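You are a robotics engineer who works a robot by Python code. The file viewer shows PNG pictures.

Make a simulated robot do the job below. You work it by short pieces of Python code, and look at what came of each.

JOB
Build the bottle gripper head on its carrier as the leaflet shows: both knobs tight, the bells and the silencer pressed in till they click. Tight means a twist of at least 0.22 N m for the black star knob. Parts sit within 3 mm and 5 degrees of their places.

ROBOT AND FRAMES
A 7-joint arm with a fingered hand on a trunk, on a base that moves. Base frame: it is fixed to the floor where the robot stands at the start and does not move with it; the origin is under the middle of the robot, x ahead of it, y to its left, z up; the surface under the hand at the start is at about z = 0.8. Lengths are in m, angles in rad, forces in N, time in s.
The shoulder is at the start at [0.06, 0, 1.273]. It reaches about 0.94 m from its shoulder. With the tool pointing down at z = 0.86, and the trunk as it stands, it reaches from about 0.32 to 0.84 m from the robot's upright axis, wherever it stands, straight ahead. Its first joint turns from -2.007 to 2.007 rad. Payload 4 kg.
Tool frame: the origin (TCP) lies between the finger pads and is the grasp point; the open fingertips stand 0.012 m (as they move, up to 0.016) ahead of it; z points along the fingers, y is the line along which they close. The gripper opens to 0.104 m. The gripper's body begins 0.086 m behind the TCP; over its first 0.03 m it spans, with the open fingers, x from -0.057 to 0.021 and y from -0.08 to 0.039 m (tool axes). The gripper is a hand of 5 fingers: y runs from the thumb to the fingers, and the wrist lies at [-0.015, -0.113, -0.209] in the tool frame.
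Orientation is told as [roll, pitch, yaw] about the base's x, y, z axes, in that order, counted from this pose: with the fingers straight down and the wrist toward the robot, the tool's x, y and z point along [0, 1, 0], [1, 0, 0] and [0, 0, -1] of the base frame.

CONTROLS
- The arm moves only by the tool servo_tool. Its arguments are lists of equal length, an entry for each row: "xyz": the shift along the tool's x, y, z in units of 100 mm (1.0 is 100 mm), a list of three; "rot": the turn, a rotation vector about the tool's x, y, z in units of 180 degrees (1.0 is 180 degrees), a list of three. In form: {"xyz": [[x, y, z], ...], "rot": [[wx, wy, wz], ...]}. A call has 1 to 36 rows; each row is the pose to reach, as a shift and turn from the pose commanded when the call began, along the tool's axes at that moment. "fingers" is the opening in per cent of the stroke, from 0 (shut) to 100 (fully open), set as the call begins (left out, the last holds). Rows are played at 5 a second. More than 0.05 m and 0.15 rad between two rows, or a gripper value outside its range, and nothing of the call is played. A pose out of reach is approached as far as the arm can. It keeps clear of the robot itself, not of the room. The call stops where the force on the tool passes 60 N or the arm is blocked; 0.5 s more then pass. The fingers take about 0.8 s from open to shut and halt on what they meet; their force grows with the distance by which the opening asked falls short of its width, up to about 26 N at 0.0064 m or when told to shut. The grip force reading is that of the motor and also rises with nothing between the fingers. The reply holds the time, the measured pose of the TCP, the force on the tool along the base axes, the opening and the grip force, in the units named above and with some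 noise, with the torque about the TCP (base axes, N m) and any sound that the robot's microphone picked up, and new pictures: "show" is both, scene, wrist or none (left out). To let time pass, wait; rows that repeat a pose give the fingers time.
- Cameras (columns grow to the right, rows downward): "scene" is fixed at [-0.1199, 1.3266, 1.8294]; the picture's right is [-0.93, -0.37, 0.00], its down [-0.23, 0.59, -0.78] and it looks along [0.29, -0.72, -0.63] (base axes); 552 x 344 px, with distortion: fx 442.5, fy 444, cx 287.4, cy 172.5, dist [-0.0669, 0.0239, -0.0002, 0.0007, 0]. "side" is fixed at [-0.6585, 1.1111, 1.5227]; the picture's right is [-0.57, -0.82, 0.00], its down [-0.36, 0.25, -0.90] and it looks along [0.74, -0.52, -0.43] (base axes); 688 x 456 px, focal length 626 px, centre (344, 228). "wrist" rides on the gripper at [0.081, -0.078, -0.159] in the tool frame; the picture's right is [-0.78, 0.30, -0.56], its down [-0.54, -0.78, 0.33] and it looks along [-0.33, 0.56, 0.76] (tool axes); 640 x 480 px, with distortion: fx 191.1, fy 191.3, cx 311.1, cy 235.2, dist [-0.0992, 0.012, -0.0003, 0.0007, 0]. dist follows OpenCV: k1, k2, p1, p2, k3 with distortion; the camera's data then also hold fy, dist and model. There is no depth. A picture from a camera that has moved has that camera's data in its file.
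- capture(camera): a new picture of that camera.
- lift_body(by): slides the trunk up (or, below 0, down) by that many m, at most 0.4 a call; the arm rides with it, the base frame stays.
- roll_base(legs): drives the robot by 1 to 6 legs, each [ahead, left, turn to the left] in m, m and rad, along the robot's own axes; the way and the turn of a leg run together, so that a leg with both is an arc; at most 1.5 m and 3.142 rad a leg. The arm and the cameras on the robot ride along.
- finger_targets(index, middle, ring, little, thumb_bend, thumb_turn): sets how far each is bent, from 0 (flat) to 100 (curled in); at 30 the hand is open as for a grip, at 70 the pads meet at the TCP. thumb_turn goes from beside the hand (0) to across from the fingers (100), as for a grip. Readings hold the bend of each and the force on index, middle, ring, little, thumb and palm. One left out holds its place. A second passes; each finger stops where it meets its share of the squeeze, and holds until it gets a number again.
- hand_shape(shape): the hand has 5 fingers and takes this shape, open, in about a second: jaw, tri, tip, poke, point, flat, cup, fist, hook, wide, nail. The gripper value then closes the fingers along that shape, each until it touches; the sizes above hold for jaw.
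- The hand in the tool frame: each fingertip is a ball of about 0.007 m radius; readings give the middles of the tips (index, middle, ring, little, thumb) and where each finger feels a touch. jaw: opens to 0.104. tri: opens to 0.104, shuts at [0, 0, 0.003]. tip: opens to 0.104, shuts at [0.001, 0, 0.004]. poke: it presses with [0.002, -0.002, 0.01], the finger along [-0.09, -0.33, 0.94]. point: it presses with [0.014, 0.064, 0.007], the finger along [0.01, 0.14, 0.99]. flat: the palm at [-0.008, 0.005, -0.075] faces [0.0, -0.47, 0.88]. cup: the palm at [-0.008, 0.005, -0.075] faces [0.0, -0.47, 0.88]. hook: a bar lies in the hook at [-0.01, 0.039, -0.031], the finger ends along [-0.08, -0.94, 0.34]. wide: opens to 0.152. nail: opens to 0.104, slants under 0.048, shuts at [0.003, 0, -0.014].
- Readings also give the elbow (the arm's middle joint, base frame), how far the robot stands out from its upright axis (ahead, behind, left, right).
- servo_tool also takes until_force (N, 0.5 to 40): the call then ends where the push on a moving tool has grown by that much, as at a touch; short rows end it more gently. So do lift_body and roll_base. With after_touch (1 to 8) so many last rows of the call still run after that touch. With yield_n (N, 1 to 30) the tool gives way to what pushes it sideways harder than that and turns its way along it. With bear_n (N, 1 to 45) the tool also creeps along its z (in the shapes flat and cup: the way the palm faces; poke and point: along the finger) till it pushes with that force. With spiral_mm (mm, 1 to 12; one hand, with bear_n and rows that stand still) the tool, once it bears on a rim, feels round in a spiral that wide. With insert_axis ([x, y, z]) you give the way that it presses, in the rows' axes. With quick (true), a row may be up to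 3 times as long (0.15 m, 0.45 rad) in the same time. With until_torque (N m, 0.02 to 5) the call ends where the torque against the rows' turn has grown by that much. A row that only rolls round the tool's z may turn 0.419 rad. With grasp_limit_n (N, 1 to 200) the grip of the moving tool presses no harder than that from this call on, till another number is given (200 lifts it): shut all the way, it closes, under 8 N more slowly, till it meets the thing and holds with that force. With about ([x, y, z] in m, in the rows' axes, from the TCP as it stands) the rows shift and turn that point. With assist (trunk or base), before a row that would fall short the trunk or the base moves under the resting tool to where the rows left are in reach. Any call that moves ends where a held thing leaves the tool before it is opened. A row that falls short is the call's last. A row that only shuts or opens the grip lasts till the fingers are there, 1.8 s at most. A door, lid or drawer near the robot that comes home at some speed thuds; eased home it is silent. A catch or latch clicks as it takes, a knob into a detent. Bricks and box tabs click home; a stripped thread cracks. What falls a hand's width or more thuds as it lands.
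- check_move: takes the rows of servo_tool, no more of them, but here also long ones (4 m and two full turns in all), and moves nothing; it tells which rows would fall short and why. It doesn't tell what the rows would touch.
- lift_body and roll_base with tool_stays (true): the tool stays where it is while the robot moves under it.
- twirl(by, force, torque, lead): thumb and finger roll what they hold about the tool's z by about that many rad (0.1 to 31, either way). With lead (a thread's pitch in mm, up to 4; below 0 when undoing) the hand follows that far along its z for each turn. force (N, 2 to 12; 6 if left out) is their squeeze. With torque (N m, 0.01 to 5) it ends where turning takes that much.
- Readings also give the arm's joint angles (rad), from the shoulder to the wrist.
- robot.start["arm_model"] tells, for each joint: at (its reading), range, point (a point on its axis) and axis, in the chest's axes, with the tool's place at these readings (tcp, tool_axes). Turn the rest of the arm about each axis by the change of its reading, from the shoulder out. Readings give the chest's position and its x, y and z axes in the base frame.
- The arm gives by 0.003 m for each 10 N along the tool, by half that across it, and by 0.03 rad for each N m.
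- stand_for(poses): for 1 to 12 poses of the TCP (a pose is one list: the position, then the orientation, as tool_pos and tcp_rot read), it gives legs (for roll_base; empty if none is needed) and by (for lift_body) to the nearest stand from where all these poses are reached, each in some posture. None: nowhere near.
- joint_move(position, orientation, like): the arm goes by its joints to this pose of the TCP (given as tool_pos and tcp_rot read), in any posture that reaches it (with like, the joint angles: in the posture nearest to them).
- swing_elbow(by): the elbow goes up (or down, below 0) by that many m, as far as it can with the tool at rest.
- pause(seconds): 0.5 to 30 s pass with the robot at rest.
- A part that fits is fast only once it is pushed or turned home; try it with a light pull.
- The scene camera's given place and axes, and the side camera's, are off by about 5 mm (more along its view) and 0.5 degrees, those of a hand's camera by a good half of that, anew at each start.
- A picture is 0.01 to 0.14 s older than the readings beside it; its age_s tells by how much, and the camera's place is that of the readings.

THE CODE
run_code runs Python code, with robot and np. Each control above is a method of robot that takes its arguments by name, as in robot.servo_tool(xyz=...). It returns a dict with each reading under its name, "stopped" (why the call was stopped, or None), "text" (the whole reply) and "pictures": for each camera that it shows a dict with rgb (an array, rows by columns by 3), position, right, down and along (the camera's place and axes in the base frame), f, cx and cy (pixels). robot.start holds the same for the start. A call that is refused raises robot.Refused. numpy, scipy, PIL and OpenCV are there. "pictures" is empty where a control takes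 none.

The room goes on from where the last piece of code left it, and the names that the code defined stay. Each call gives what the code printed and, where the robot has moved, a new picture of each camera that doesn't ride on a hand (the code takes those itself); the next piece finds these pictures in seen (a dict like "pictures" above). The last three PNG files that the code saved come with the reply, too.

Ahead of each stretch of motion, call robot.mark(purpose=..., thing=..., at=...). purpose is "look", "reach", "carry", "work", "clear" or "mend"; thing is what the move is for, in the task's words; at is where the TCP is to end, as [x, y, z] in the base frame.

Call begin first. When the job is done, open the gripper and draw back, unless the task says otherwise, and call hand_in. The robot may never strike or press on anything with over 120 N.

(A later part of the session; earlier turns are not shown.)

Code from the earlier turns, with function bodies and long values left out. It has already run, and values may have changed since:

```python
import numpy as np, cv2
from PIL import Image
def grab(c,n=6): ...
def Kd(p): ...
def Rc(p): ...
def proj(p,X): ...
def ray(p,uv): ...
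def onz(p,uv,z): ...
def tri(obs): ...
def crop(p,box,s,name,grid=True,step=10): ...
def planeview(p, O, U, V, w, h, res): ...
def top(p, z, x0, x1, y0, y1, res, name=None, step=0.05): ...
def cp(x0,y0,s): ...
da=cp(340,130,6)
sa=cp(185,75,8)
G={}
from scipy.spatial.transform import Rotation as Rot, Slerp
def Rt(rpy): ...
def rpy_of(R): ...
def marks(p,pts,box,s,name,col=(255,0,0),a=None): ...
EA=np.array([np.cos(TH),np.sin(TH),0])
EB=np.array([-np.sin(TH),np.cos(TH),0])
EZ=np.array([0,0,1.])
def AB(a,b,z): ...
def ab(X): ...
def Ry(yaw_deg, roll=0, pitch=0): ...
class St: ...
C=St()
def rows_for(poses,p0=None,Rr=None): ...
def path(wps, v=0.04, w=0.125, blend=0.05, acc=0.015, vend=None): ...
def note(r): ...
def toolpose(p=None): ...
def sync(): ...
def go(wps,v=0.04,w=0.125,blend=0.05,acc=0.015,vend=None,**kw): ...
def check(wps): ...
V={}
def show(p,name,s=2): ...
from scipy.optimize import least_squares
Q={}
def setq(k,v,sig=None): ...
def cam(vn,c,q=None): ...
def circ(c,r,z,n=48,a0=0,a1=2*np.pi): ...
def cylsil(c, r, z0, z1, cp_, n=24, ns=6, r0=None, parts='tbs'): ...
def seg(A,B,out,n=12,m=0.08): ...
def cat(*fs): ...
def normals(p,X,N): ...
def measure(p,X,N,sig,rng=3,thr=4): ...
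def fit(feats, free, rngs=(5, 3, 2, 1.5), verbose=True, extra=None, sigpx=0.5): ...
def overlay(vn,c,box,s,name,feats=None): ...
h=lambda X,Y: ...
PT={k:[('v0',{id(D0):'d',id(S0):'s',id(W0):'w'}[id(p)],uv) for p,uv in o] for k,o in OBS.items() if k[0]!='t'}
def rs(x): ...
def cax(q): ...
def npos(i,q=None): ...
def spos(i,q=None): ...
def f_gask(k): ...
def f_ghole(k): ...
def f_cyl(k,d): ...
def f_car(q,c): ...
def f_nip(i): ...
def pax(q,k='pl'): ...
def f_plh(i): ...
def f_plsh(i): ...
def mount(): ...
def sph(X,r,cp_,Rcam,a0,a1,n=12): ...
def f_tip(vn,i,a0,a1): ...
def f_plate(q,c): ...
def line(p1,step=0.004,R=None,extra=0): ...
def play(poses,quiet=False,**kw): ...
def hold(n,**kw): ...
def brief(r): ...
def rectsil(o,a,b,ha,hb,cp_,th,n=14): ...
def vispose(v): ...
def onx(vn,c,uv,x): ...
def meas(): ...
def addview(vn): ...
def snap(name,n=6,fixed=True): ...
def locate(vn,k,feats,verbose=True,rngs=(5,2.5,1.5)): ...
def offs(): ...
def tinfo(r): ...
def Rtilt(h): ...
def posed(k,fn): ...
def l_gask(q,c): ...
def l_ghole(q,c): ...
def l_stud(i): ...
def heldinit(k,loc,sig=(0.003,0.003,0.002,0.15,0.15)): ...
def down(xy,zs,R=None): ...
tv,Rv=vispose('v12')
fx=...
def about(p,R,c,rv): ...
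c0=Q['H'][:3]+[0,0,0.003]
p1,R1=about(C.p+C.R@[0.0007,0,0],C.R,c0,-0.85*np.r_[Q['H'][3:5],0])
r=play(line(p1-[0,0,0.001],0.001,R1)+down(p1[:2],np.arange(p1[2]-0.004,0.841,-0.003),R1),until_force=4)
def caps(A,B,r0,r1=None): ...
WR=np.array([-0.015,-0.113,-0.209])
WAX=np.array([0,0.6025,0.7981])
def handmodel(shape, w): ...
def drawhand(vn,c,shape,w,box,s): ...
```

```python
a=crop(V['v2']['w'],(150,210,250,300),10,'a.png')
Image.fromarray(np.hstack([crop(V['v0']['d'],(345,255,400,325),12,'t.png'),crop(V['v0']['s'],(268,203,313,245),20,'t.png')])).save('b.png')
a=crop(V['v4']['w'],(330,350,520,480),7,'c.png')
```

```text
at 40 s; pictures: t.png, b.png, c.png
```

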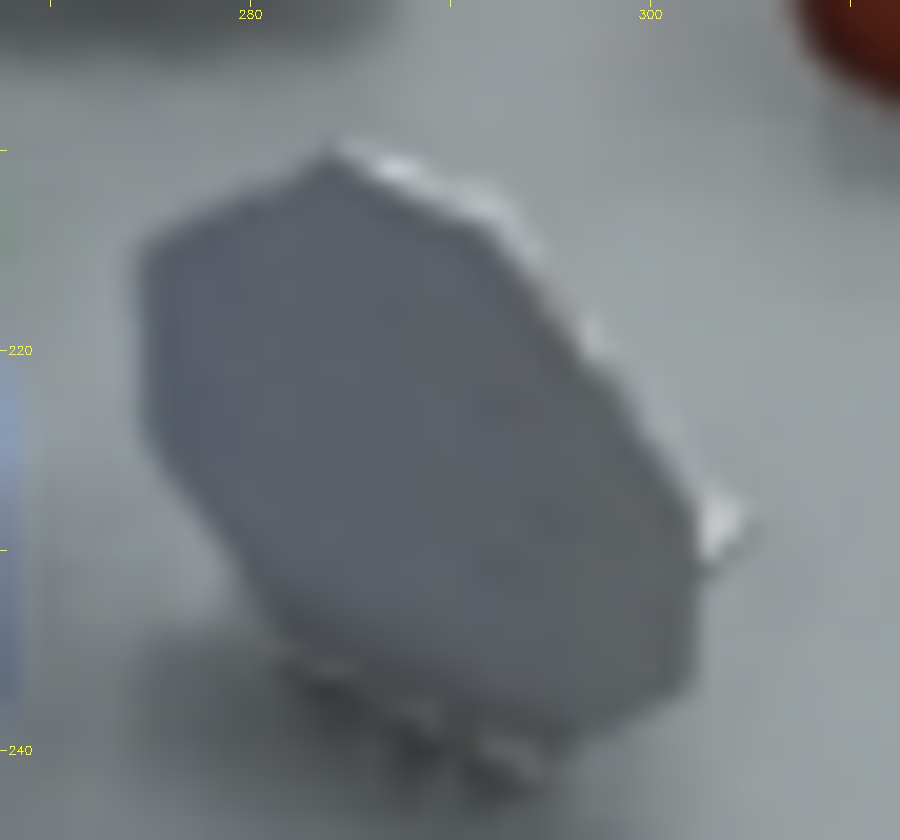

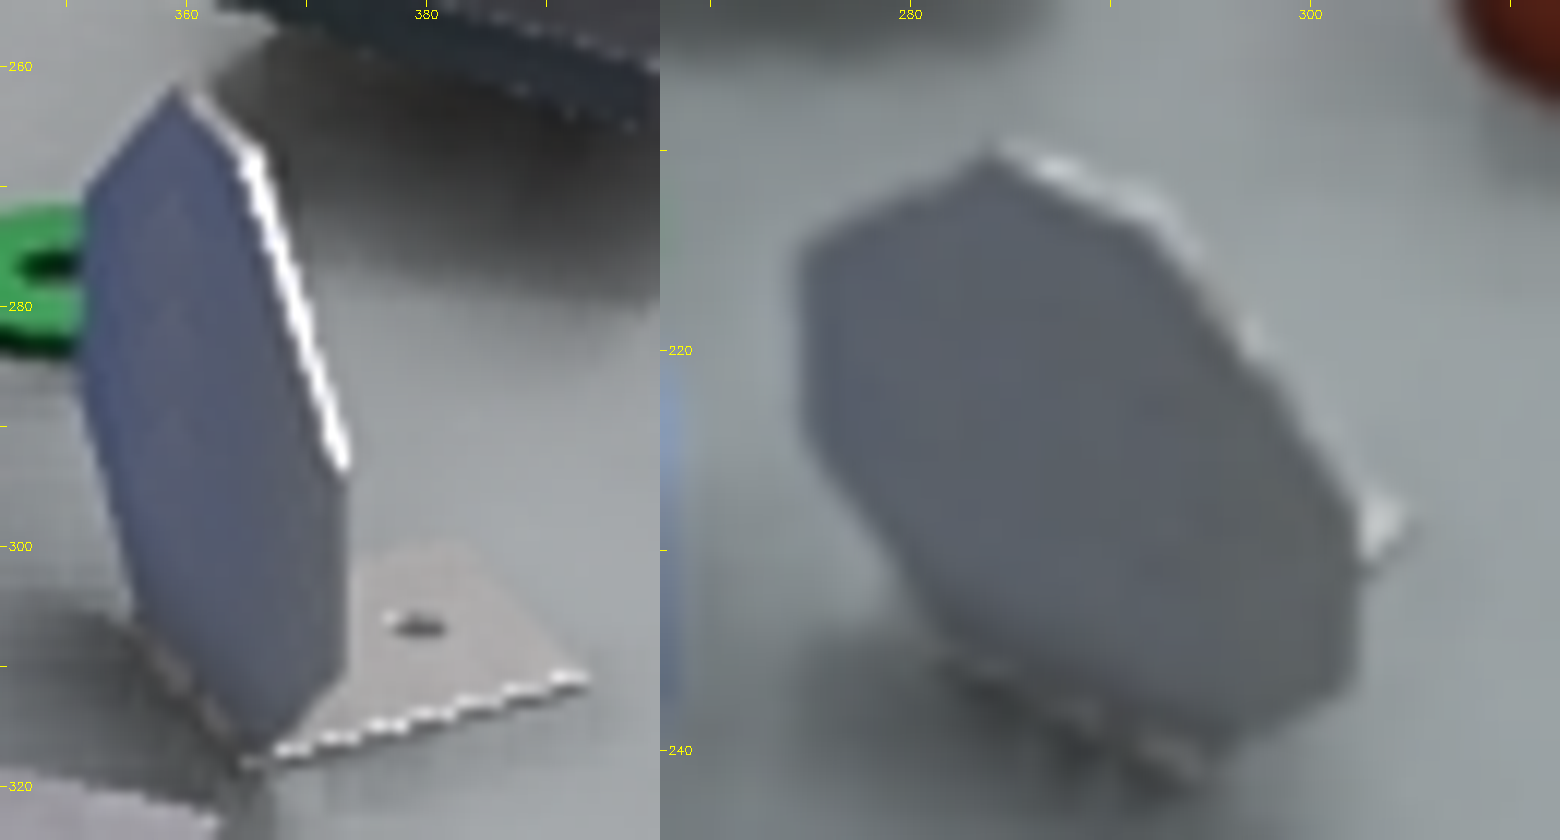

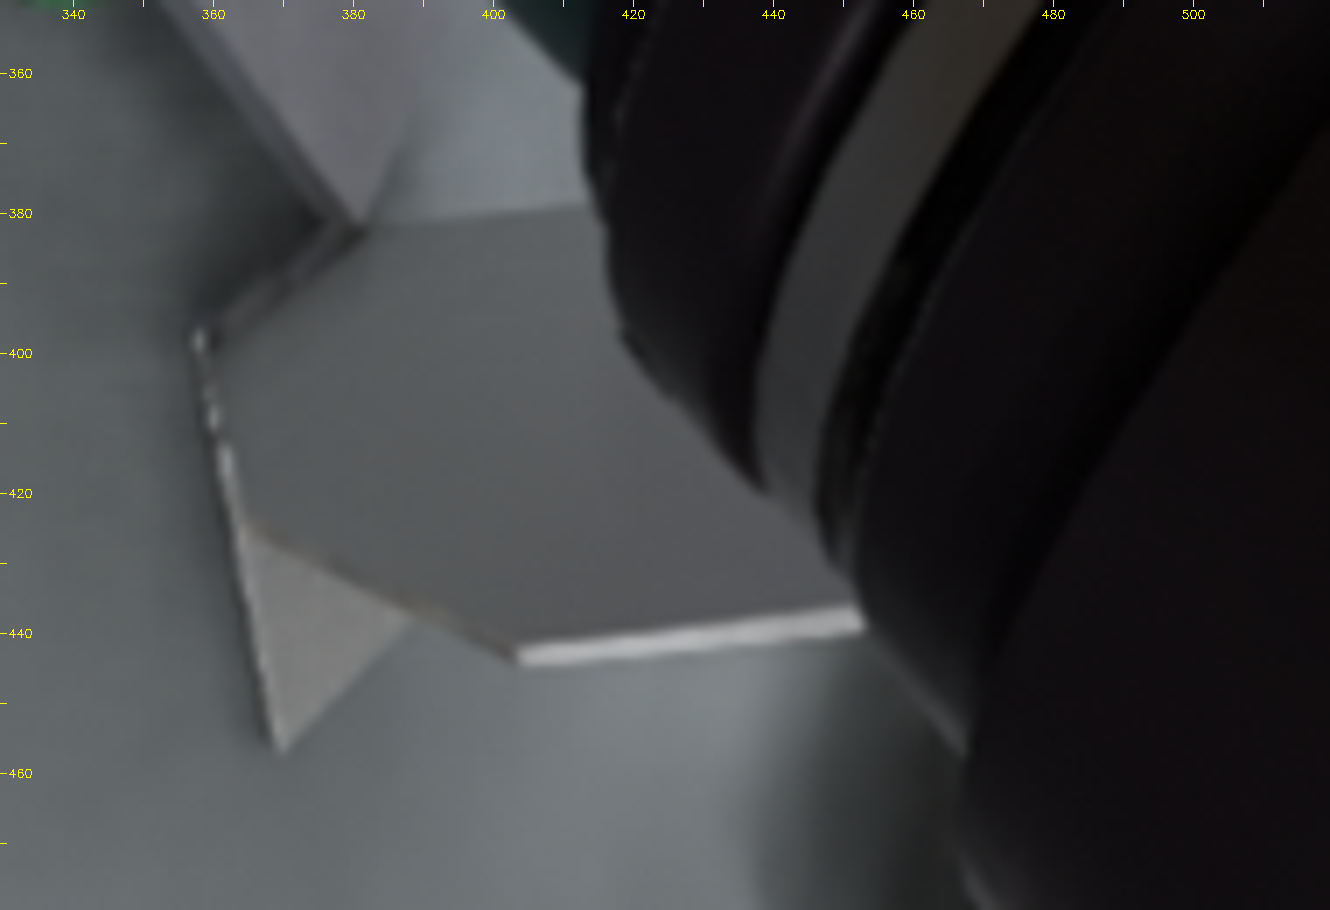

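```python
def crop(p,box,s,name=None,grid=True,step=10):
    x0,y0,x1,y1=box
    a=np.array(Image.fromarray(p['rgb']).crop(box).resize((int((x1-x0)*s),int((y1-y0)*s)),Image.BICUBIC))
    if grid:
        for u in range((x0//step+1)*step,x1,step):
            X=int((u-x0+.5)*s); cv2.line(a,(X,0),(X,6),(255,255,0),1)
            if u%(2*step)==0: cv2.putText(a,str(u),(X-12,18),0,.4,(255,255,0),1)
        for v in range((y0//step+1)*step,y1,step):
            Y=int((v-y0+.5)*s); cv2.line(a,(0,Y),(6,Y),(255,255,0),1)
            if v%(2*step)==0: cv2.putText(a,str(v),(8,Y+4),0,.4,(255,255,0),1)
    if name and name!='t.png': Image.fromarray(a).save(name)
    return a
fd=cp(345,255,12);fs=cp(268,203,20);fw=cp(40,130,6)
Dd,Ss,W2=cam('v0','d'),cam('v0','s'),cam('v2','w')
hb,e=tri([(Dd,fd(420,627)),(W2,fw(972,866))]);print('big hole',hb,e)
fc,e=tri([(Dd,fd(588,678)),(W2,fw(877,955)),(Ss,fs(750,520))]);print('corner',fc,e)
zf=0.804
hb=onz(W2,fw(972,866),zf);hs=onz(W2,fw(963,775),zf);u=(hs-hb)/np.linalg.norm(hs-hb);print('hole dist',np.linalg.norm(hs-hb),'dir',np.degrees(np.arctan2(u[1],u[0])))
cs_=[onz(W2,fw(*x),zf) for x in[(877,955),(1077,925),(1052,716),(861,730)]]
v_=cs_[0]-cs_[1];v_/=np.linalg.norm(v_);print('dir from edge',np.degrees(np.arctan2(-v_[0],v_[1])))
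u=np.array([v_[1],-v_[0],0]);u*=np.sign(u@(hs-hb));v_=np.cross(EZ,u)
L=lambda X:np.round([(X-hb)@u,(X-hb)@v_,X[2]-0.8],4)
print('small',L(hs),'foot',[L(x) for x in cs_])
for k,a,b,c in [('TL',(177,87),(330,155),(1082,566)),('TR',(243,165),(485,230),(928,568)),('RU',(343,472),(700,515),(733,642)),('RL',(345,668),(692,688),None),('BR',(268,752),(545,755),None),('BL',(137,612),(285,635),None),('LL',(80,365),(143,425),None),('LU',(83,192),(140,255),None),('foot',(245,765),(530,778),None)]:
    X,e=tri([(Dd,fd(*a)),(Ss,fs(*b))]+([(W2,fw(*c))] if c else []));print(k,L(X),np.abs(e).max())
print(hb,np.degrees(np.arctan2(u[1],u[0])))
crop(V['v2']['w'],(150,210,250,300),10,'a.png');crop(V['v0']['w'],(245,175,300,215),18,'b.png')
Image.fromarray(np.hstack([crop(V['v13']['d'],(345,268,405,338),12),crop(V['v13']['s'],(280,214,325,256),20)])).save('c.png')
```

```text
big hole [0.2086755  0.40770865 0.80214567] [array([0., 0.]), array([ 0., -0.])]
corner [0.18080963 0.39317245 0.80032758] [array([-0.3,  0.3]), array([ 0., -0.]), array([ 0.1, -0.3])]
hole dist 0.025056490682009627 dir 79.22920589305326
dir from edge 78.82095117048073
small [0.0251 0.0002 0.004 ] foot [array([-0.0197,  0.0244,  0.004 ]), array([-0.0197, -0.0249,  0.004 ]), array([ 0.04  , -0.0244,  0.004 ]), array([0.0396, 0.0244, 0.004 ])]
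TL [ 0.0428 -0.0149  0.1115] 0.3
TR [0.0434 0.0132 0.111 ] 0.8
RU [0.0424 0.0497 0.0715] 0.5
RL [0.0414 0.0492 0.0328] 0.6
BR [0.0417 0.0234 0.0012] 0.2
BL [ 0.0445 -0.023   0.0032] 0.0
LL [ 0.0455 -0.0479  0.039 ] 0.5
LU [ 0.0443 -0.0487  0.0738] 0.3
foot [ 0.0459  0.0232 -0.0003] 0.2
[0.20839518 0.40742128 0.804     ] 78.82095117048073
at 40 s; pictures: a.png, b.png, c.png
```

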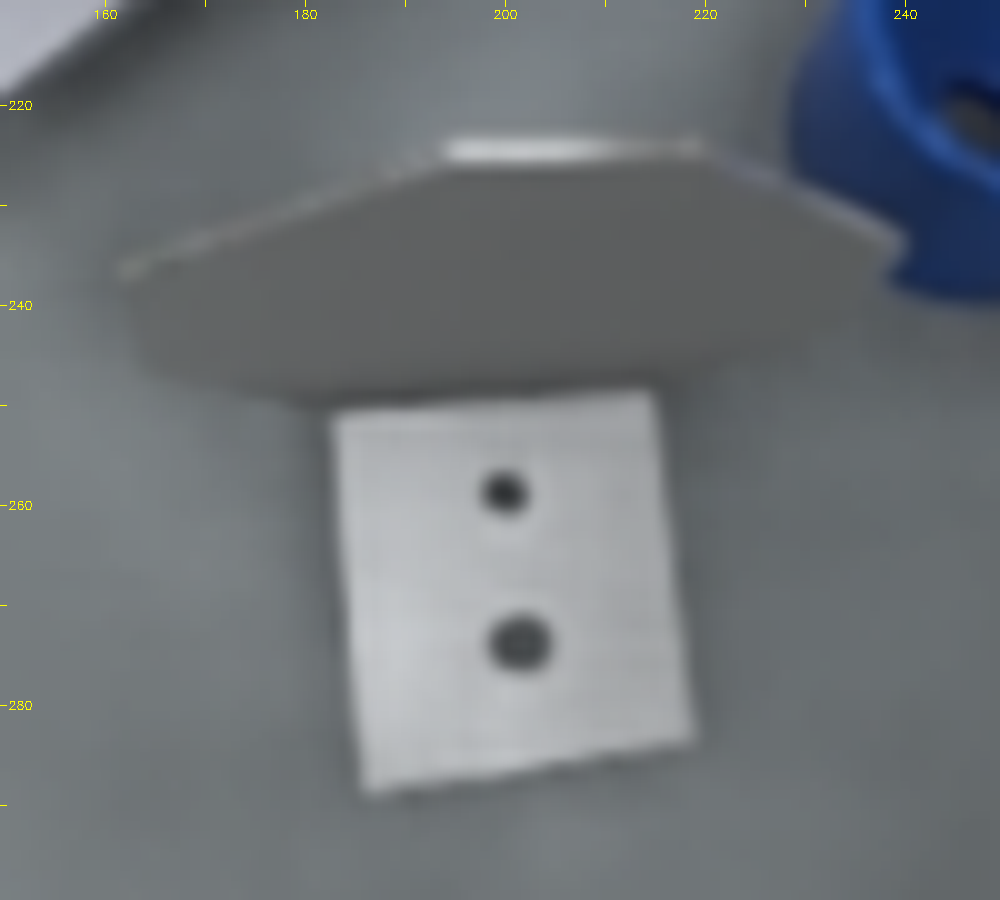

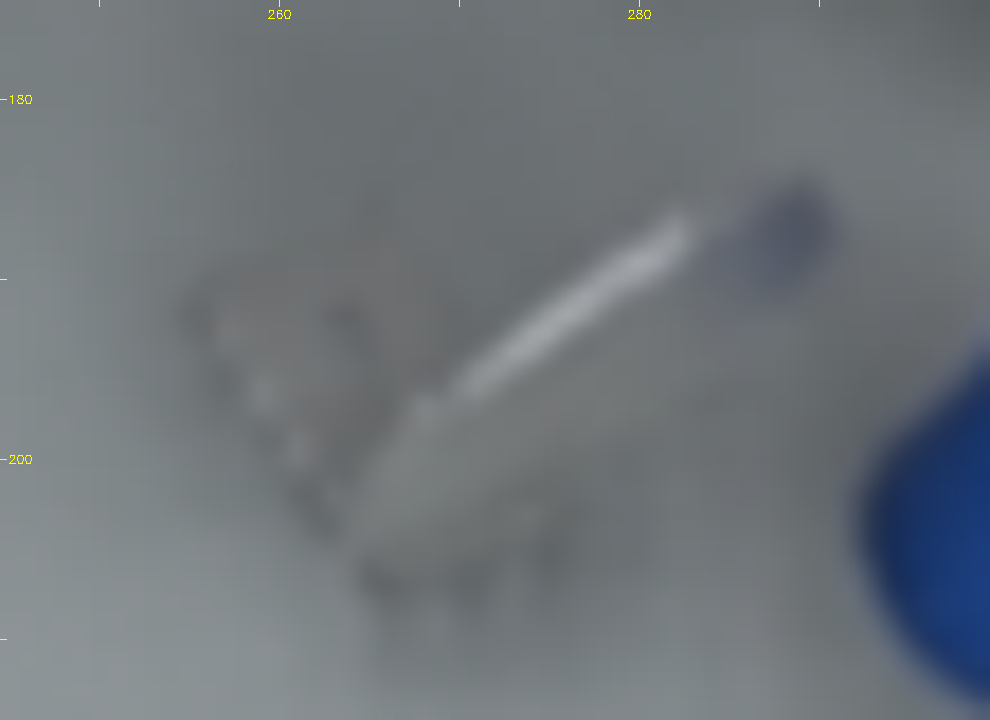

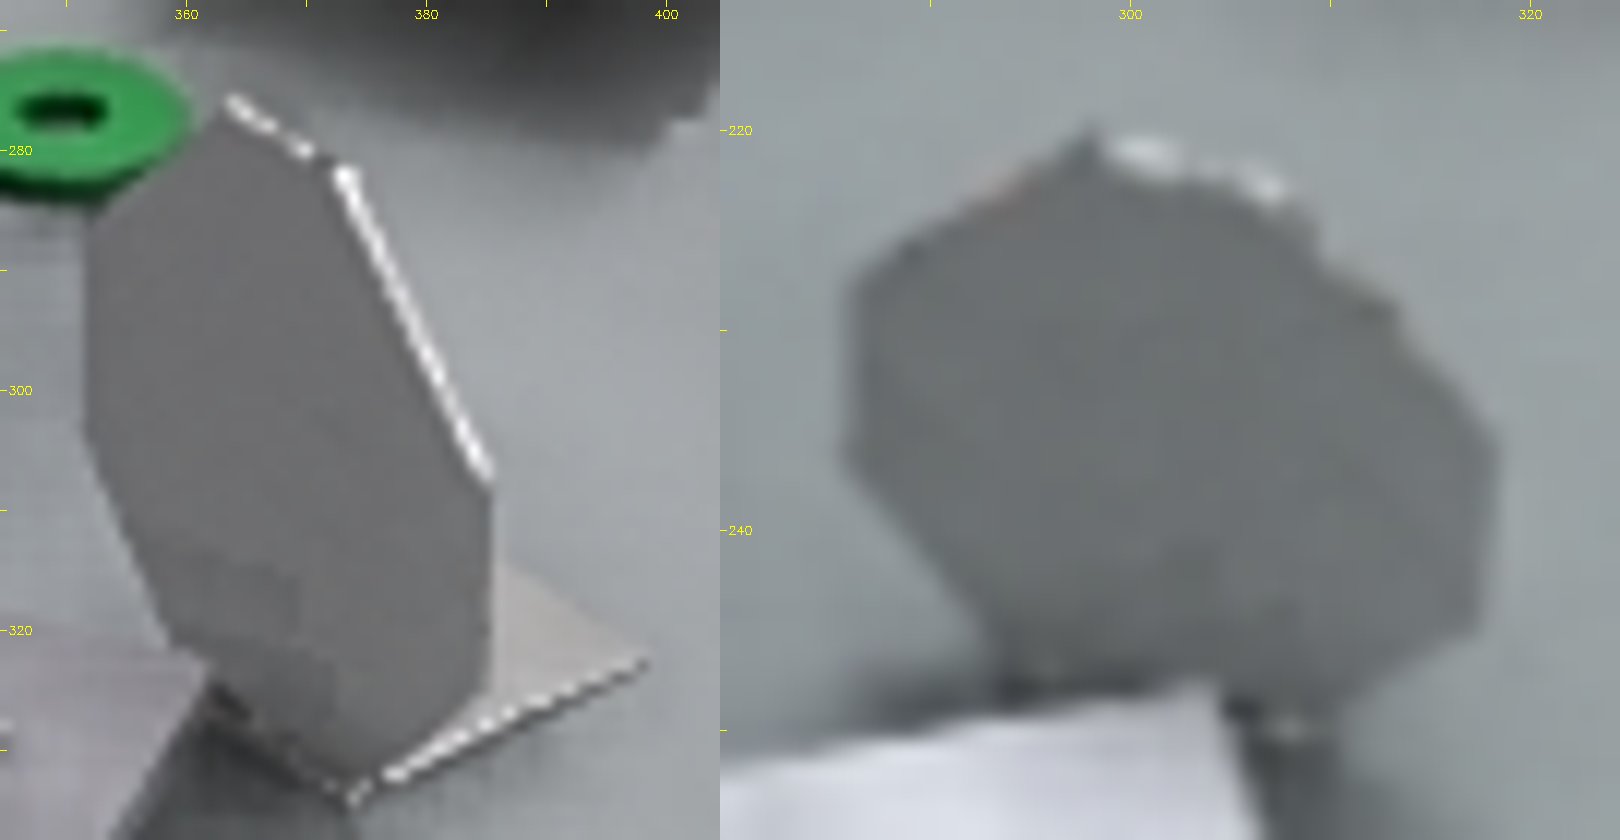

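```python
GV=dict(TL=(-.014,.111),TR=(.014,.111),RU=(.049,.073),RL=(.049,.035),BR=(.024,.003),BL=(-.024,.003),LL=(-.049,.035),LU=(-.049,.073))
def gpt(x,loc): c,s=np.cos(x[2]),np.sin(x[2]); return np.array([x[0]+c*loc[0]-s*loc[1],x[1]+s*loc[0]+c*loc[1],0.8+loc[2]])
fd=cp(345,268,12);fs=cp(280,214,20);Dd,Ss=cam('v13','d'),cam('v13','s')
ob=[(Dd,fd(*a),(0.043,)+GV[k]) for k,a in dict(TL=(228,100),TR=(335,175),RU=(488,482),RL=(490,690),LL=(83,432),LU=(85,222)).items()]+[(Dd,fd(645,663),(-.02,.025,.003)),(Dd,fd(353,798),(.047,.025,.002))]
ob+=[(Ss,fs(a[0]-720,a[1]),(0.043,)+GV[k]) for k,a in dict(TL=(1092,135),RU=(1498,445),RL=(1478,630),LL=(842,458),LU=(850,288)).items()]
s=least_squares(lambda x:np.concatenate([proj(p,gpt(x,l))[0]-uv for p,uv,l in ob]),[0.17,0.42,1.6]);print(s.x,np.degrees(s.x[2]),ab([*s.x[:2],0]),np.abs(s.fun).max());Q['gd1']=s.x
Dd,Ss,Ww=cam('v0','d'),cam('v0','s'),cam('v0','w');fw=cp(245,175,18)
ob=[(Ww,fw(195,305),(-.02,-.025,.003)),(Ww,fw(380,575),(.047,-.025,.002)),(Ww,fw(343,318),(0,0,.003)),(Ww,fw(683,232),(.0415,-.014,.111)),(Ww,fw(455,392),(.0415,-.049,.073)),(Ss,sa(160,162),(.0415,.014,.111)),(Ss,sa(236,272),(.0415,-.049,.073)),(Dd,da(297,200),(.0415,-.049,.073)),(Dd,da(287,320),(.047,-.025,.002))]
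s=least_squares(lambda x:np.concatenate([proj(p,gpt(x,l))[0]-uv for p,uv,l in ob]),[0.78,-0.02,-1.3]);print(s.x,np.degrees(s.x[2]),ab([*s.x[:2],0]),s.fun.round(1));Q['gd2']=s.x
for k,uv in [('TL',[(Ss,(333/2,304/2)),(Dd,(506/2,297/2)),(cam('v2','w'),h(848,283))]),('TR',[(Ss,(358/2,168/2)),(Dd,(680/2,213/2)),(cam('v1','w'),h(786,264))]),('BL',[(Ss,(450/2,425/2)),(Dd,(623/2,524/2)),(cam('v1','w'),h(265,314))]),('BR',[(Ss,(451/2,278/2)),(Dd,(771/2,402/2)),(Ww,h(437,428))])]:
    X,e=tri(uv);G['L'+k]=X;print(k,ab(X))
for k in PT:
    X,e=tri([(cam(v,c),uv) for v,c,uv in PT[k]]);G[k]=X
for k in ['whiteA','whiteB','whiteR','slvA','slvB','knobA','knobB','sil','port']: Q[k]=G[k][:2].copy();print(k,ab(G[k]))
def sd_cyl(X,c,r,z0,z1):
    d=np.c_[np.hypot(X[:,0]-c[0],X[:,1]-c[1])-r,np.abs(X[:,2]-(z0+z1)/2)-(z1-z0)/2]
    return np.minimum(d.max(1),0)+np.linalg.norm(np.maximum(d,0),axis=1)
def sd_box(X,o,R,hs):
    d=np.abs((X-o)@R)-hs; return np.minimum(d.max(1),0)+np.linalg.norm(np.maximum(d,0),axis=1)
def Rz(a): return Rot.from_rotvec([0,0,a]).as_matrix()
def cylO(c,r,z0,z1): c=np.array(c[:2]); return lambda X:sd_cyl(X,c,r,z0,z1)
def boxO(o,R,hs): return lambda X:sd_box(X,np.array(o),R,np.array(hs))
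def guideO(x,z=0.8):
    R=Rz(x[2]);o=np.array([x[0],x[1],z]); a=boxO(o+R@[0.0135,0,0.0015],R,[0.0335,0.025,0.0015]); b=boxO(o+R@[0.0415,0,0.055],R,[0.002,0.049,0.056])
    def f(X):
        L=(X-o)@R; top=(np.abs(L[:,1])-0.014)*0.735+(L[:,2]-0.111)*0.677; bot=(np.abs(L[:,1])-0.024)*0.788-(L[:,2]-0.003)*0.616
        return np.minimum(a(X),np.maximum(b(X),np.maximum(top,bot)))
    return f
OB={}
o,a,b=cax(Q);RC=np.array([a,b,EZ]).T;ZC=Q['car'][3]
OB['table']=lambda X:X[:,2]-0.8
OB['wall']=lambda X:0.89-X@EA
OB['carrier']=boxO(o-EZ*0.006,RC,[0.055,0.22,0.006]);OB['port']=boxO(np.r_[G['port'][:2],0.853],RC,[0.024,0.024,0.017])
for i in(1,2): OB['stud%d'%i]=cylO(spos(i),0.004,0.85,0.953)
for i in(1,2,3): OB['nip%d'%i]=cylO(npos(i),0.008,0.85,0.871)
for k in['blueL','blueR','blueF']: OB[k]=cylO(Q[k],0.0345,0.8,0.8545)
for k in['redA','redB','redC']: OB[k]=cylO(Q[k],0.0295,0.8,0.842)
for k in['whiteA','whiteB','whiteR']: OB[k]=cylO(Q[k],0.036,0.8,0.832)
for k in['slvA','slvB']: OB[k]=cylO(Q[k],0.009,0.8,0.874)
for k in['knobA','knobB']: OB[k]=cylO(Q[k],0.016,0.8,0.825)
OB['sil']=cylO(Q['sil'],0.009,0.8,0.851)
o,a,b=pax(Q);OB['plate']=boxO(o-EZ*0.004,np.array([a,b,EZ]).T,[0.22,0.038,0.004]);OB['rest']=boxO(o*[1,1,0]+[0,0,0.811],np.array([a,b,EZ]).T,[0.152,0.056,0.011])
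OB['gd1']=guideO(Q['gd1']);OB['gd2']=guideO(Q['gd2'])
U=G['LTR']-G['LTL']+G['LBR']-G['LBL'];U/=np.linalg.norm(U);Vv=G['LBL']-G['LTL']+G['LBR']-G['LTR'];Vv-=U*(U@Vv);Vv/=np.linalg.norm(Vv)
OB['leaflet']=boxO((G['LTL']+G['LTR']+G['LBL']+G['LBR'])/4,np.array([U,Vv,np.cross(U,Vv)]).T,[0.212,0.152,0.003])
def clear(poses,shape,w,skip=(),held=None,lim=0.03,sub=2):
    Hm=handmodel(shape,w)
    Hm['wrist']=np.vstack([caps(WR+WAX*0.07,WR+WAX*0.03,0.039),caps(WR+WAX*0.03,WR,0.039,0.043)]);Hm['cam']=np.vstack([caps((0.085,-0.085,-0.168),(0.087,-0.088,-0.172),0.021),caps((0.08,-0.08,-0.165),(0.02,-0.075,-0.16),0.007)])
    if held is not None: Hm['held']=held
    names=sum([[k]*len(v) for k,v in Hm.items()],[]);S=np.vstack(list(Hm.values()));res={}
    ps=list(poses)
    if len(ps)>1: ps=ps+[((a[0]+b[0])/2,Rot.from_matrix([a[1],b[1]]).mean().as_matrix()) for a,b in zip(ps[:-1],ps[1:])]
    for j,(p,R) in enumerate(ps):
        X=S[:,:3]@R.T+p
        for k,f in OB.items():
            if k in skip: continue
            d=f(X)-S[:,3];i=d.argmin()
            if k not in res or d[i]<res[k][0]: res[k]=(d[i],names[i],j if j<len(poses) else j-len(poses)+.5)
    return [(k,int(round(v[0]*1000)),v[1],v[2]) for k,v in sorted(res.items(),key=lambda kv:kv[1][0]) if v[0]<lim]
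for y in (0,15,23,35,45,60): print('gC',y,clear([(np.r_[Q['gC'],0.794],Ry(y))],'nail',0.05,['table']))
for y in (0,10,23,35,50,65): print('N3',y,clear([(npos(3)-[0,0,0.006],Ry(y))],'nail',0.05,['carrier','nip3']))
for y in range(0,200,12): print('gB',y,clear([(np.r_[Q['gB'],0.794],Ry(y))],'nail',0.047,['table']),clear([(np.r_[Q['gB'],0.812],Ry(y))],'tip',0.05,['table']))
```

```text
[0.16659886 0.43121157 1.6333027 ] 93.58135146225447 [0.3218 0.3318 0.    ] 1.4279464903011672
[ 0.80005825 -0.02169432 -2.01299308] -115.33600783302286 [ 0.728  -0.3326  0.    ] [-0.6 -1.3  0.9  0.9  0.6  0.5  0.5 -0.2 -1.3  1.6 -0.9  0.5 -0.6  0.4
 -0.5  0.2  0.4 -1. ]
TL [0.7285 0.2247 1.0631]
TR [ 0.7574 -0.192   1.0629]
BL [0.5805 0.2129 0.8023]
BR [ 0.6113 -0.206   0.8032]
whiteA [0.7345 0.3174 0.8293]
whiteB [0.5881 0.3045 0.8296]
whiteR [ 0.2873 -0.4671  0.8302]
slvA [ 0.5046 -0.3581  0.8739]
slvB [ 0.5266 -0.423   0.875 ]
knobA [ 0.4817 -0.4275  0.8254]
knobB [ 0.5068 -0.5091  0.8262]
sil [ 0.5572 -0.5083  0.8523]
port [ 0.3444 -0.0465  0.869 ]
gC 0 [('carrier', -4, 'little', 0)]
gC 15 [('carrier', -2, 'little', 0)]
gC 23 [('carrier', 1, 'little', 0)]
gC 35 [('carrier', 6, 'little', 0)]
gC 45 [('carrier', 7, 'little', 0), ('stud1', 22, 'wrist', 0)]
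gC 60 [('stud1', 5, 'wrist', 0), ('carrier', 10, 'thumb', 0), ('blueL', 19, 'index', 0)]
N3 0 [('stud2', 1, 'palm', 0)]
N3 10 [('stud2', 5, 'palm', 0)]
N3 23 [('stud2', 8, 'palm', 0)]
N3 35 [('stud2', 7, 'palm', 0)]
N3 50 [('stud2', 2, 'palm', 0)]
N3 65 [('stud2', -3, 'palm', 0)]
gB 0 [('plate', -13, 'middle', 0), ('rest', -1, 'index', 0), ('gd1', 25, 'palm', 0)] [('plate', -10, 'index', 0), ('rest', 9, 'index', 0), ('gd1', 25, 'palm', 0)]
gB 12 [('plate', -13, 'middle', 0), ('rest', -4, 'index', 0), ('gd1', 26, 'palm', 0)] [('plate', -10, 'index', 0), ('rest', 7, 'index', 0), ('gd1', 27, 'palm', 0)]
gB 24 [('plate', -13, 'middle', 0), ('rest', -6, 'index', 0), ('gd1', 20, 'palm', 0)] [('plate', -10, 'index', 0), ('rest', 7, 'index', 0), ('gd1', 23, 'palm', 0)]
gB 36 [('plate', -13, 'middle', 0), ('rest', -6, 'index', 0), ('gd1', 13, 'palm', 0)] [('plate', -10, 'index', 0), ('rest', 8, 'index', 0), ('gd1', 19, 'palm', 0)]
gB 48 [('plate', -13, 'middle', 0), ('rest', -4, 'index', 0), ('gd1', 10, 'palm', 0)] [('plate', -4, 'index', 0), ('rest', 11, 'index', 0), ('gd1', 16, 'palm', 0)]
gB 60 [('plate', -13, 'middle', 0), ('rest', 0, 'index', 0), ('gd1', 5, 'palm', 0)] [('plate', -1, 'middle', 0), ('gd1', 15, 'palm', 0), ('rest', 16, 'index', 0)]
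gB 72 [('plate', -13, 'middle', 0), ('gd1', 3, 'palm', 0), ('rest', 8, 'index', 0)] [('plate', -1, 'middle', 0), ('gd1', 16, 'palm', 0), ('rest', 21, 'ring', 0)]
gB 84 [('plate', -13, 'ring', 0), ('gd1', -1, 'wrist', 0), ('rest', 10, 'little', 0)] [('plate', -1, 'middle', 0), ('gd1', 17, 'wrist', 0), ('rest', 21, 'ring', 0)]
gB 96 [('plate', -13, 'ring', 0), ('gd1', 0, 'wrist', 0), ('rest', 9, 'little', 0)] [('plate', -4, 'thumb', 0), ('gd1', 17, 'wrist', 0), ('rest', 21, 'ring', 0)]
gB 108 [('plate', -12, 'ring', 0), ('gd1', 2, 'wrist', 0), ('rest', 8, 'little', 0)] [('plate', -12, 'thumb', 0), ('gd1', 19, 'wrist', 0), ('rest', 23, 'ring', 0)]
gB 120 [('plate', -13, 'thumb', 0), ('gd1', 7, 'wrist', 0), ('rest', 9, 'little', 0)] [('plate', -12, 'thumb', 0), ('gd1', 22, 'wrist', 0), ('rest', 25, 'little', 0)]
gB 132 [('plate', -13, 'thumb', 0), ('rest', 11, 'little', 0), ('gd1', 14, 'wrist', 0)] [('plate', -12, 'thumb', 0), ('rest', 27, 'little', 0), ('gd1', 27, 'wrist', 0)]
gB 144 [('plate', -13, 'thumb', 0), ('rest', 15, 'little', 0), ('gd1', 24, 'wrist', 0)] [('plate', -12, 'thumb', 0), ('rest', 29, 'little', 0)]
gB 156 [('plate', -13, 'thumb', 0), ('rest', 17, 'thumb', 0)] [('plate', -12, 'thumb', 0), ('rest', 22, 'thumb', 0)]
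gB 168 [('plate', -13, 'thumb', 0), ('rest', 9, 'thumb', 0)] [('plate', -12, 'thumb', 0), ('rest', 16, 'thumb', 0)]
gB 180 [('plate', -13, 'thumb', 0), ('rest', 2, 'thumb', 0)] [('plate', -12, 'thumb', 0), ('rest', 10, 'thumb', 0)]
gB 192 [('plate', -13, 'thumb', 0), ('rest', -3, 'thumb', 0)] [('plate', -12, 'thumb', 0), ('rest', 6, 'thumb', 0)]
at 40 s; pictures: none, as the robot has not moved
```

```python
g=Q['gC'].copy();n1=npos(1)
robot.mark(purpose='clear',thing='green gasket',at=[n1[0],n1[1],0.87])
r=play([(C.p+[0,0,dz],C.R) for dz in (0.0005,0.002,0.006)],fingers=51);print(r['fingertips'][0],r['fingertips'][4])
robot.mark(purpose='reach',thing='green gasket',at=[g[0],g[1],0.797])
wp=[(np.r_[n1[:2],0.90],Ry(60)),(np.r_[n1[:2],1.0],Ry(48)),(np.r_[g,1.0]+EB*0.005,Ry(42)),(np.r_[g,0.90],Ry(42)),(np.r_[g,0.825],Ry(42))]
ps=path(wp,v=0.03,blend=0.04);print(len(ps),clear(ps,'nail',0.053,['table','nip1']))
c=[x for x in clear(ps[1:],'nail',0.053,['table','nip1','carrier']) if x[1]<8]
if not c:
    r=play(ps);print(r['fingertips'][0],r['fingertips'][4])
    snap('v14');crop(V['v14']['w'],(220,190,420,420),5,'a.png');crop(V['v14']['d'],(370,195,440,255),12,'b.png')
```

```text
t 41.2 pos [0.3721, 0.2146, 0.8572] cam [0.3703, 0.2165, 0.8562] rot [-0.097, -0.058, 1.136] F [-0.4, 0.5, 0.5] T [0.0, 0.03, 0.01] w 0.0533 gf 0.0 [0.1, 0.1, 0.0, 0.1, 0.0, 0.1]  
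[0.0001, 0.0331, -0.0101] [-0.0008, -0.0355, -0.0109]
18 [('carrier', 16, 'little', 17), ('stud1', 26, 'palm', 0)]
t 45.4 pos [0.3414, 0.3907, 0.8242] cam [0.3425, 0.3899, 0.826] rot [0.002, 0.006, 0.741] F [0.3, 0.4, -0.6] T [0.03, 0.01, -0.01] w 0.0532 gf 0.0 [0.0, 0.0, 0.0, 0.0, 0.0, 0.1]  
[0.0001, 0.0331, -0.0101] [-0.0008, -0.0355, -0.0109]
at 45 s; pictures: scene, side, a.png, b.png
```

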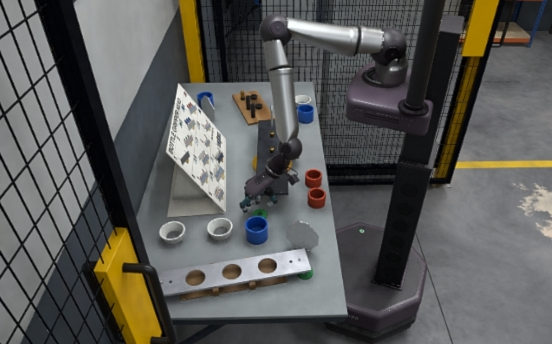

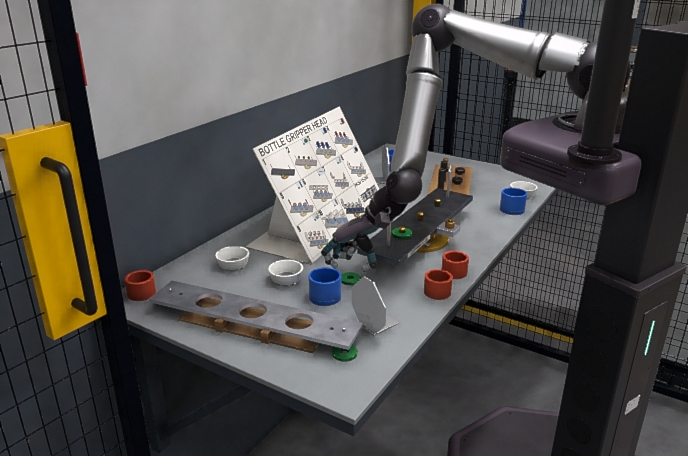

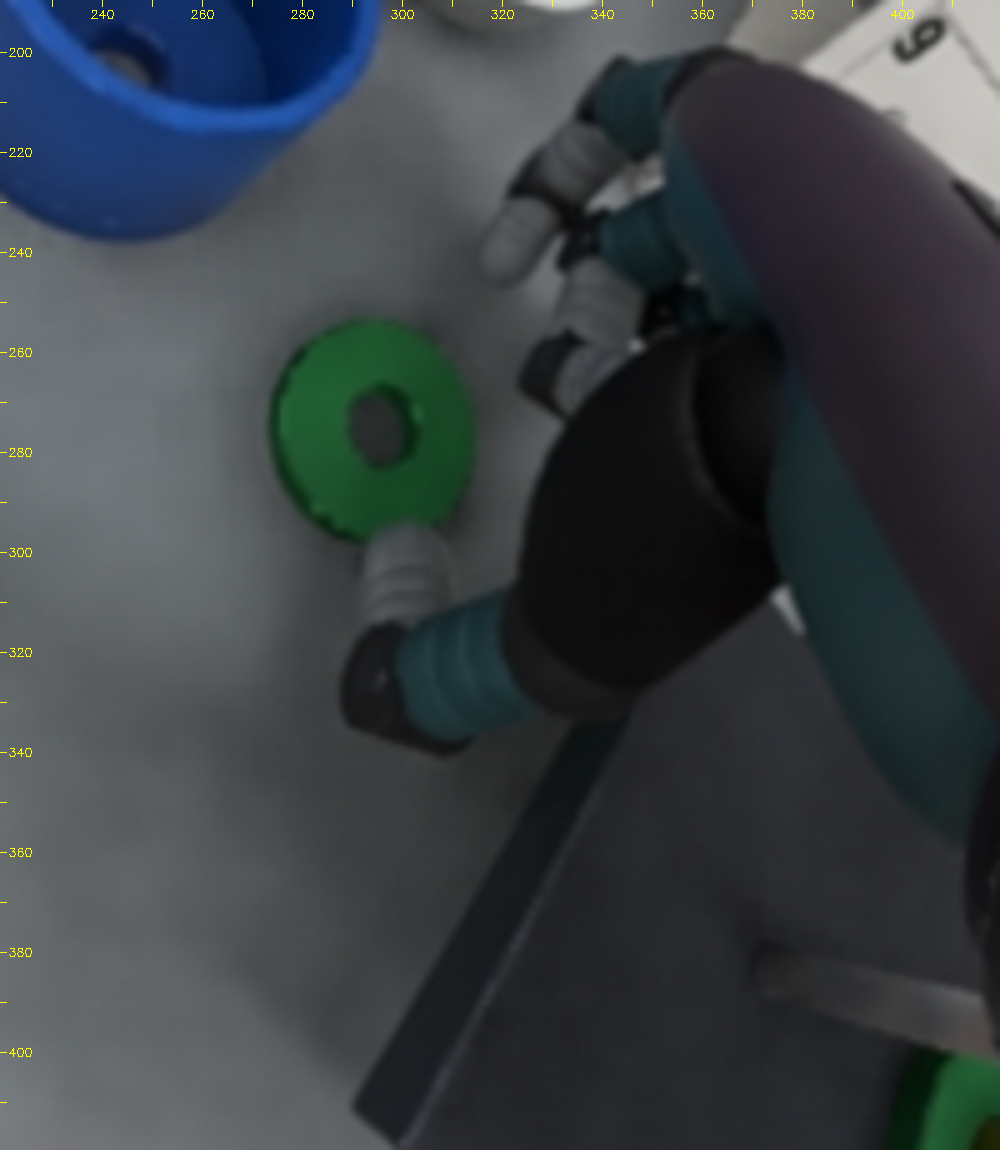

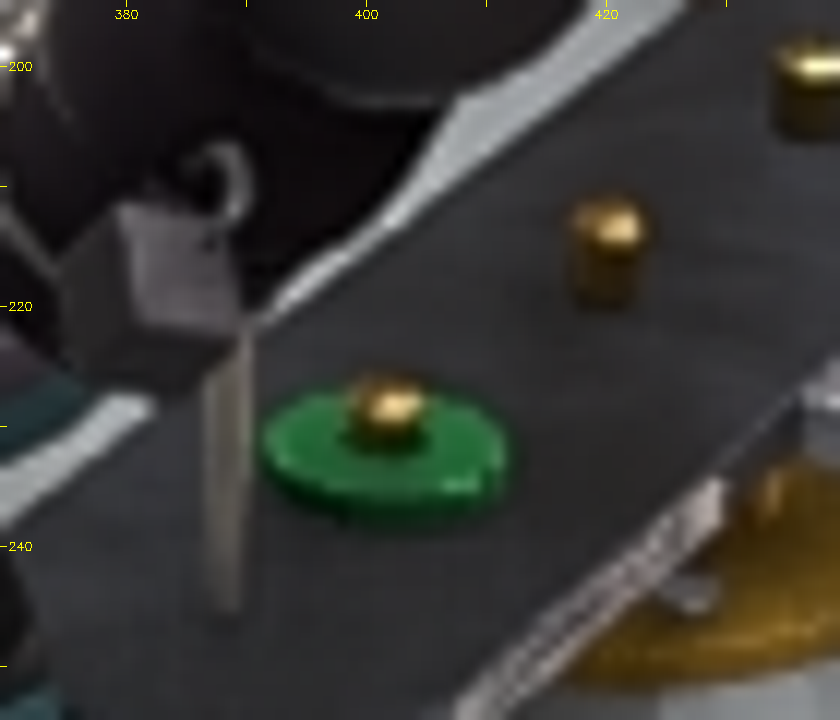

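```python
def seatfit(vn,cams,k,p0,lf,sig,ts=0.15):
    setq(k,np.r_[p0,0,0],np.array([.0004,.0004,.01,ts,ts]))
    fit([(vn,c,posed(k,lf),sig) for c in cams],[k],rngs=(4,2.5,1.5),verbose=False)
    print(k,'off',((Q[k][:3]-p0)*1000).round(1),'tilt',np.degrees(Q[k][3:5]).round(1),'n',sum(len(o) for o in fit.out))
seatfit('v14','d','G1',npos(1),l_gask,'g')
overlay('v14','d',(380,210,425,250),14,'a.png',[('v14','d',posed('G1',l_gask),'g')])
g=locate('v14','gC',[(f_gask('gC'),'g'),(f_ghole('gC'),'g')])
pm,Rm=meas();print('in tool',(Rm.T@(np.r_[g,0.805]-pm)).round(4),'cmd-meas',C.p-pm)
f=cp(370,195,14)
for k,uv,x in [('mPIP',(300,285),-.009),('mDIP',(465,235),-.009),('mtip',(455,120),-.009),('tIP',(750,335),0),('ttip',(620,345),0),('iPIP',(145,260),.005),('iDIP',(205,375),.002)]: print(k,onx('v11','d',f(*uv),x))
```

```text
G1 off [-0.2 -0.2  4.7] tilt [ 1.2 -1. ] n 38
n 45 med|e| 0.17
  gC [0.3417 0.3895] +- [0.1 0.1]
in tool [-0.0007 -0.0006  0.0198] cmd-meas [-0.00028663 -0.00016972  0.00025217]
mPIP [-0.009   0.0247 -0.027 ]
mDIP [-0.009  -0.004  -0.0341]
mtip [-0.009  -0.0013 -0.0557]
tIP [ 0.     -0.0529 -0.0155]
ttip [ 0.     -0.0298 -0.0155]
iPIP [ 0.005   0.0556 -0.0404]
iDIP [ 0.002   0.0438 -0.0167]
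at 45 s; pictures: a.png
```

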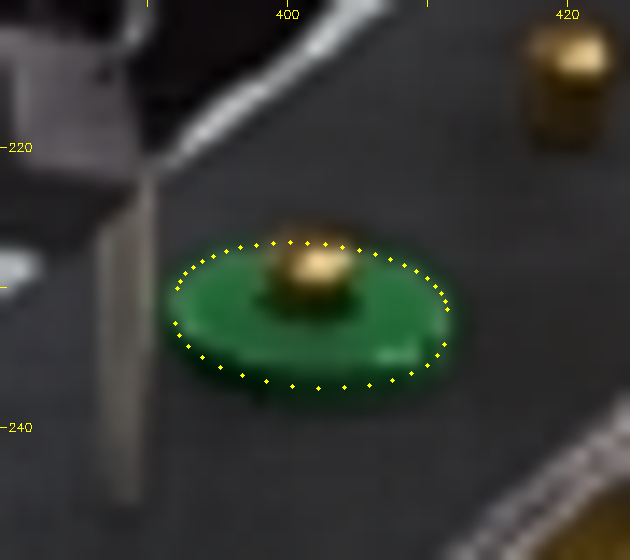

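```python
def nailgrasp(g,z0=0.806,f1=47,loc=(0.0008,-0.0006,0)):
    xy=(np.r_[g,0]+offs()-C.R@np.array(loc))[:2]
    r=play(line(np.r_[xy,z0],0.007)+down(xy,np.arange(z0-0.0025,0.791,-0.0025)),until_force=2.5)
    r=hold(5,fingers=f1,grasp_limit_n=5,bear_n=3);tinfo(r)
    r=hold(5,fingers=0,grasp_limit_n=5,bear_n=3);tinfo(r);return r
r=nailgrasp(Q['gC'])
n3=npos(3);robot.mark(purpose='carry',thing='green gasket',at=[n3[0],n3[1],0.846])
r=go([(C.p+[0,0,0.022],C.R)],v=0.008,acc=0.004,vend=0.008);tinfo(r)
snap('v15',n=3);crop(V['v15']['w'],(240,190,390,345),6,'a.png')
```

```text
t 47.7 pos [0.3434, 0.3891, 0.7976] cam [0.3415, 0.3886, 0.7973] rot [0.002, 0.004, 0.741] F [0.1, 0.0, 0.1] T [0.02, -0.04, 0.0] w 0.0532 gf 0.1 [1.1, 0.0, 0.0, 0.0, 0.0, 0.1] STOP: stopped in row 8: the force on the tool changed by as much as was asked; the commanded pose now lies on the row's line, as far along as the tool got
    ['touch: [[0.0041, 0.0308, -0.0019], -, -, -, -]']
t 49.8 pos [0.343, 0.3893, 0.7955] cam [0.342, 0.3889, 0.7951] rot [0.001, 0.006, 0.73] F [0.2, -2.2, 4.4] T [-0.03, 0.04, 0.0] w 0.0458 gf 4.3 [2.0, 0.0, 0.1, 0.1, 4.2, 0.0]  
    ['mean force: [-0.37, -0.1, 1.49]', 'touch: [[0.002, 0.0242, -0.0087], -, -, -, [-0.002, -0.0245, -0.0072]]']
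  tip 0 [0.0006, 0.0288, -0.0131] touch-centre [ 1.4 -4.6  4.4] 2.0
  tip 4 [-0.0002, -0.0294, -0.0128] touch-centre [-1.8  4.9  5.6] 4.2
t 50.9 pos [0.3414, 0.3894, 0.7932] cam [0.3426, 0.3897, 0.7938] rot [0.002, 0.002, 0.728] F [1.1, -0.7, 4.0] T [0.06, -0.02, -0.01] w 0.0422 gf 5.5 [7.4, 0.0, 0.1, 0.1, 5.7, 0.0]  
    ['mean force: [0.28, -0.05, 1.65]', 'touch: [[0.0022, 0.0246, -0.011], -, -, -, [0.0003, -0.0224, -0.013]]']
  tip 0 [0.0011, 0.0283, -0.0141] touch-centre [ 1.1 -3.7  3.1] 7.4
  tip 4 [0.0007, -0.029, -0.0144] touch-centre [-0.4  6.6  1.4] 5.7
t 52.2 pos [0.3425, 0.3891, 0.8136] cam [0.3426, 0.3901, 0.8153] rot [0.001, 0.006, 0.73] F [-0.3, 0.2, 0.3] T [-0.01, 0.0, 0.01] w 0.0423 gf 5.2 [4.4, 0.0, 0.0, 0.1, 4.4, 0.2]  
    ['touch: [[0.0012, 0.0231, -0.0127], -, -, -, [0.0016, -0.0228, -0.0136]]']
  tip 0 [0.0011, 0.0283, -0.0141] touch-centre [ 0.1 -5.2  1.4] 4.4
  tip 4 [0.0007, -0.029, -0.0144] touch-centre [0.9 6.2 0.8] 4.4
at 52 s; pictures: scene, side, a.png
```

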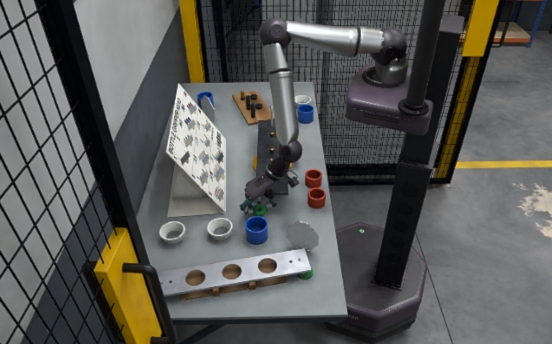

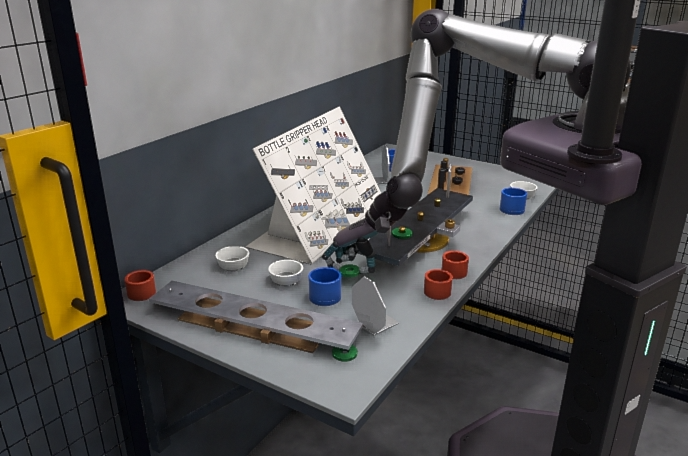

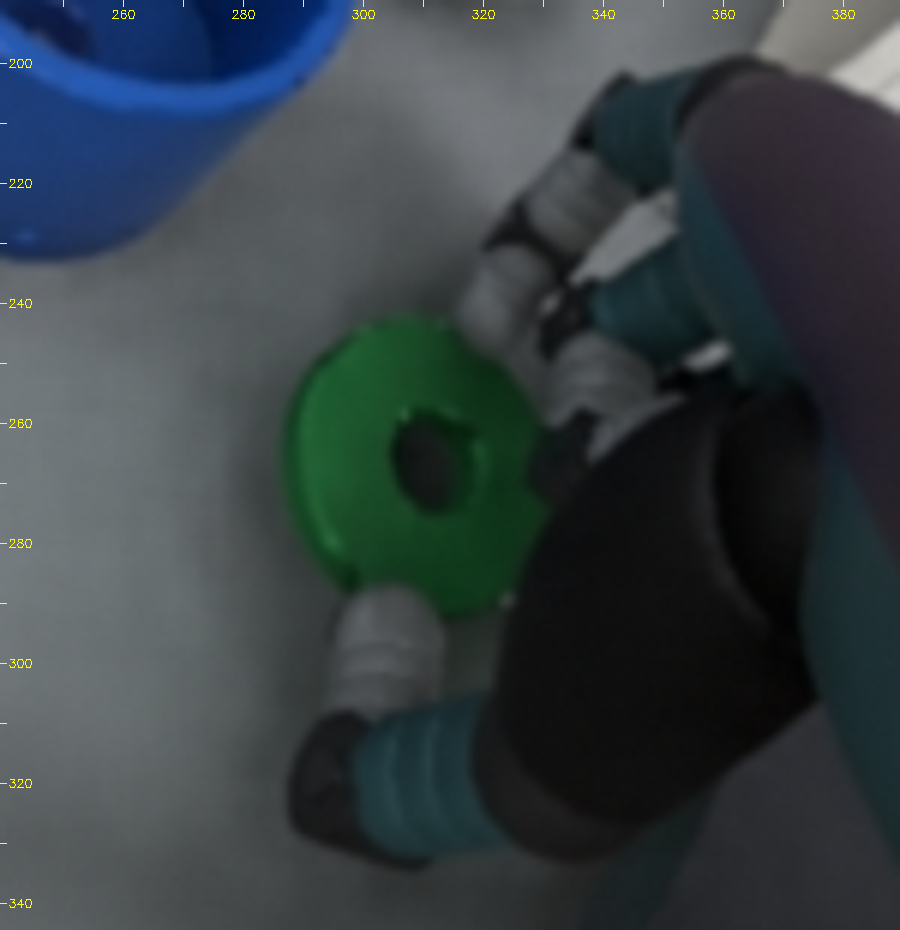

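```python
n3=npos(3);loc=np.array([0.0008,0,0]);R3=Ry(28);xy=(n3-R3@loc)[:2]
wp=[(np.r_[C.p[:2],0.99],Ry(40)),(AB(0.435,0.04,0.99),Ry(33)),(np.r_[xy,0.90],R3),(np.r_[xy,0.875],R3)]
ps=path(wp,v=0.03,blend=0.04);held=np.array([[0,0,-0.009,0.006]]+[[0.018*np.cos(t),0.018*np.sin(t),-0.009,0.006] for t in np.arange(0,6.28,0.5)])
cl=clear(ps,'nail',0.044,['table'],held);print(len(ps),cl)
if min(x[1] for x in cl if x[0] not in('nip3',))>5:
    r=play(ps);tinfo(r)
snap('v16',n=4);crop(V['v16']['w'],(100,130,420,400),4,'a.png');crop(V['v16']['d'],(385,160,475,245),11,'b.png')
```

```text
21 [('nip3', 7, 'held', 20), ('stud2', 12, 'palm', 20), ('carrier', 18, 'little', 0), ('stud1', 27, 'palm', 0)]
t 56.9 pos [0.45, 0.0261, 0.8746] cam [0.4508, 0.0258, 0.8739] rot [0.0, 0.002, 0.492] F [-0.5, -0.7, 0.6] T [0.0, 0.01, -0.01] w 0.0423 gf 5.3 [4.1, 0.0, 0.1, 0.0, 4.2, 0.0]  
    ['touch: [[0.0008, 0.0235, -0.0129], -, -, -, [0.0012, -0.0231, -0.0148]]']
  tip 0 [0.0011, 0.0283, -0.0141] touch-centre [-0.3 -4.8  1.2] 4.1
  tip 4 [0.0007, -0.029, -0.0144] touch-centre [ 0.5  5.9 -0.4] 4.2
at 57 s; pictures: scene, side, a.png, b.png
```

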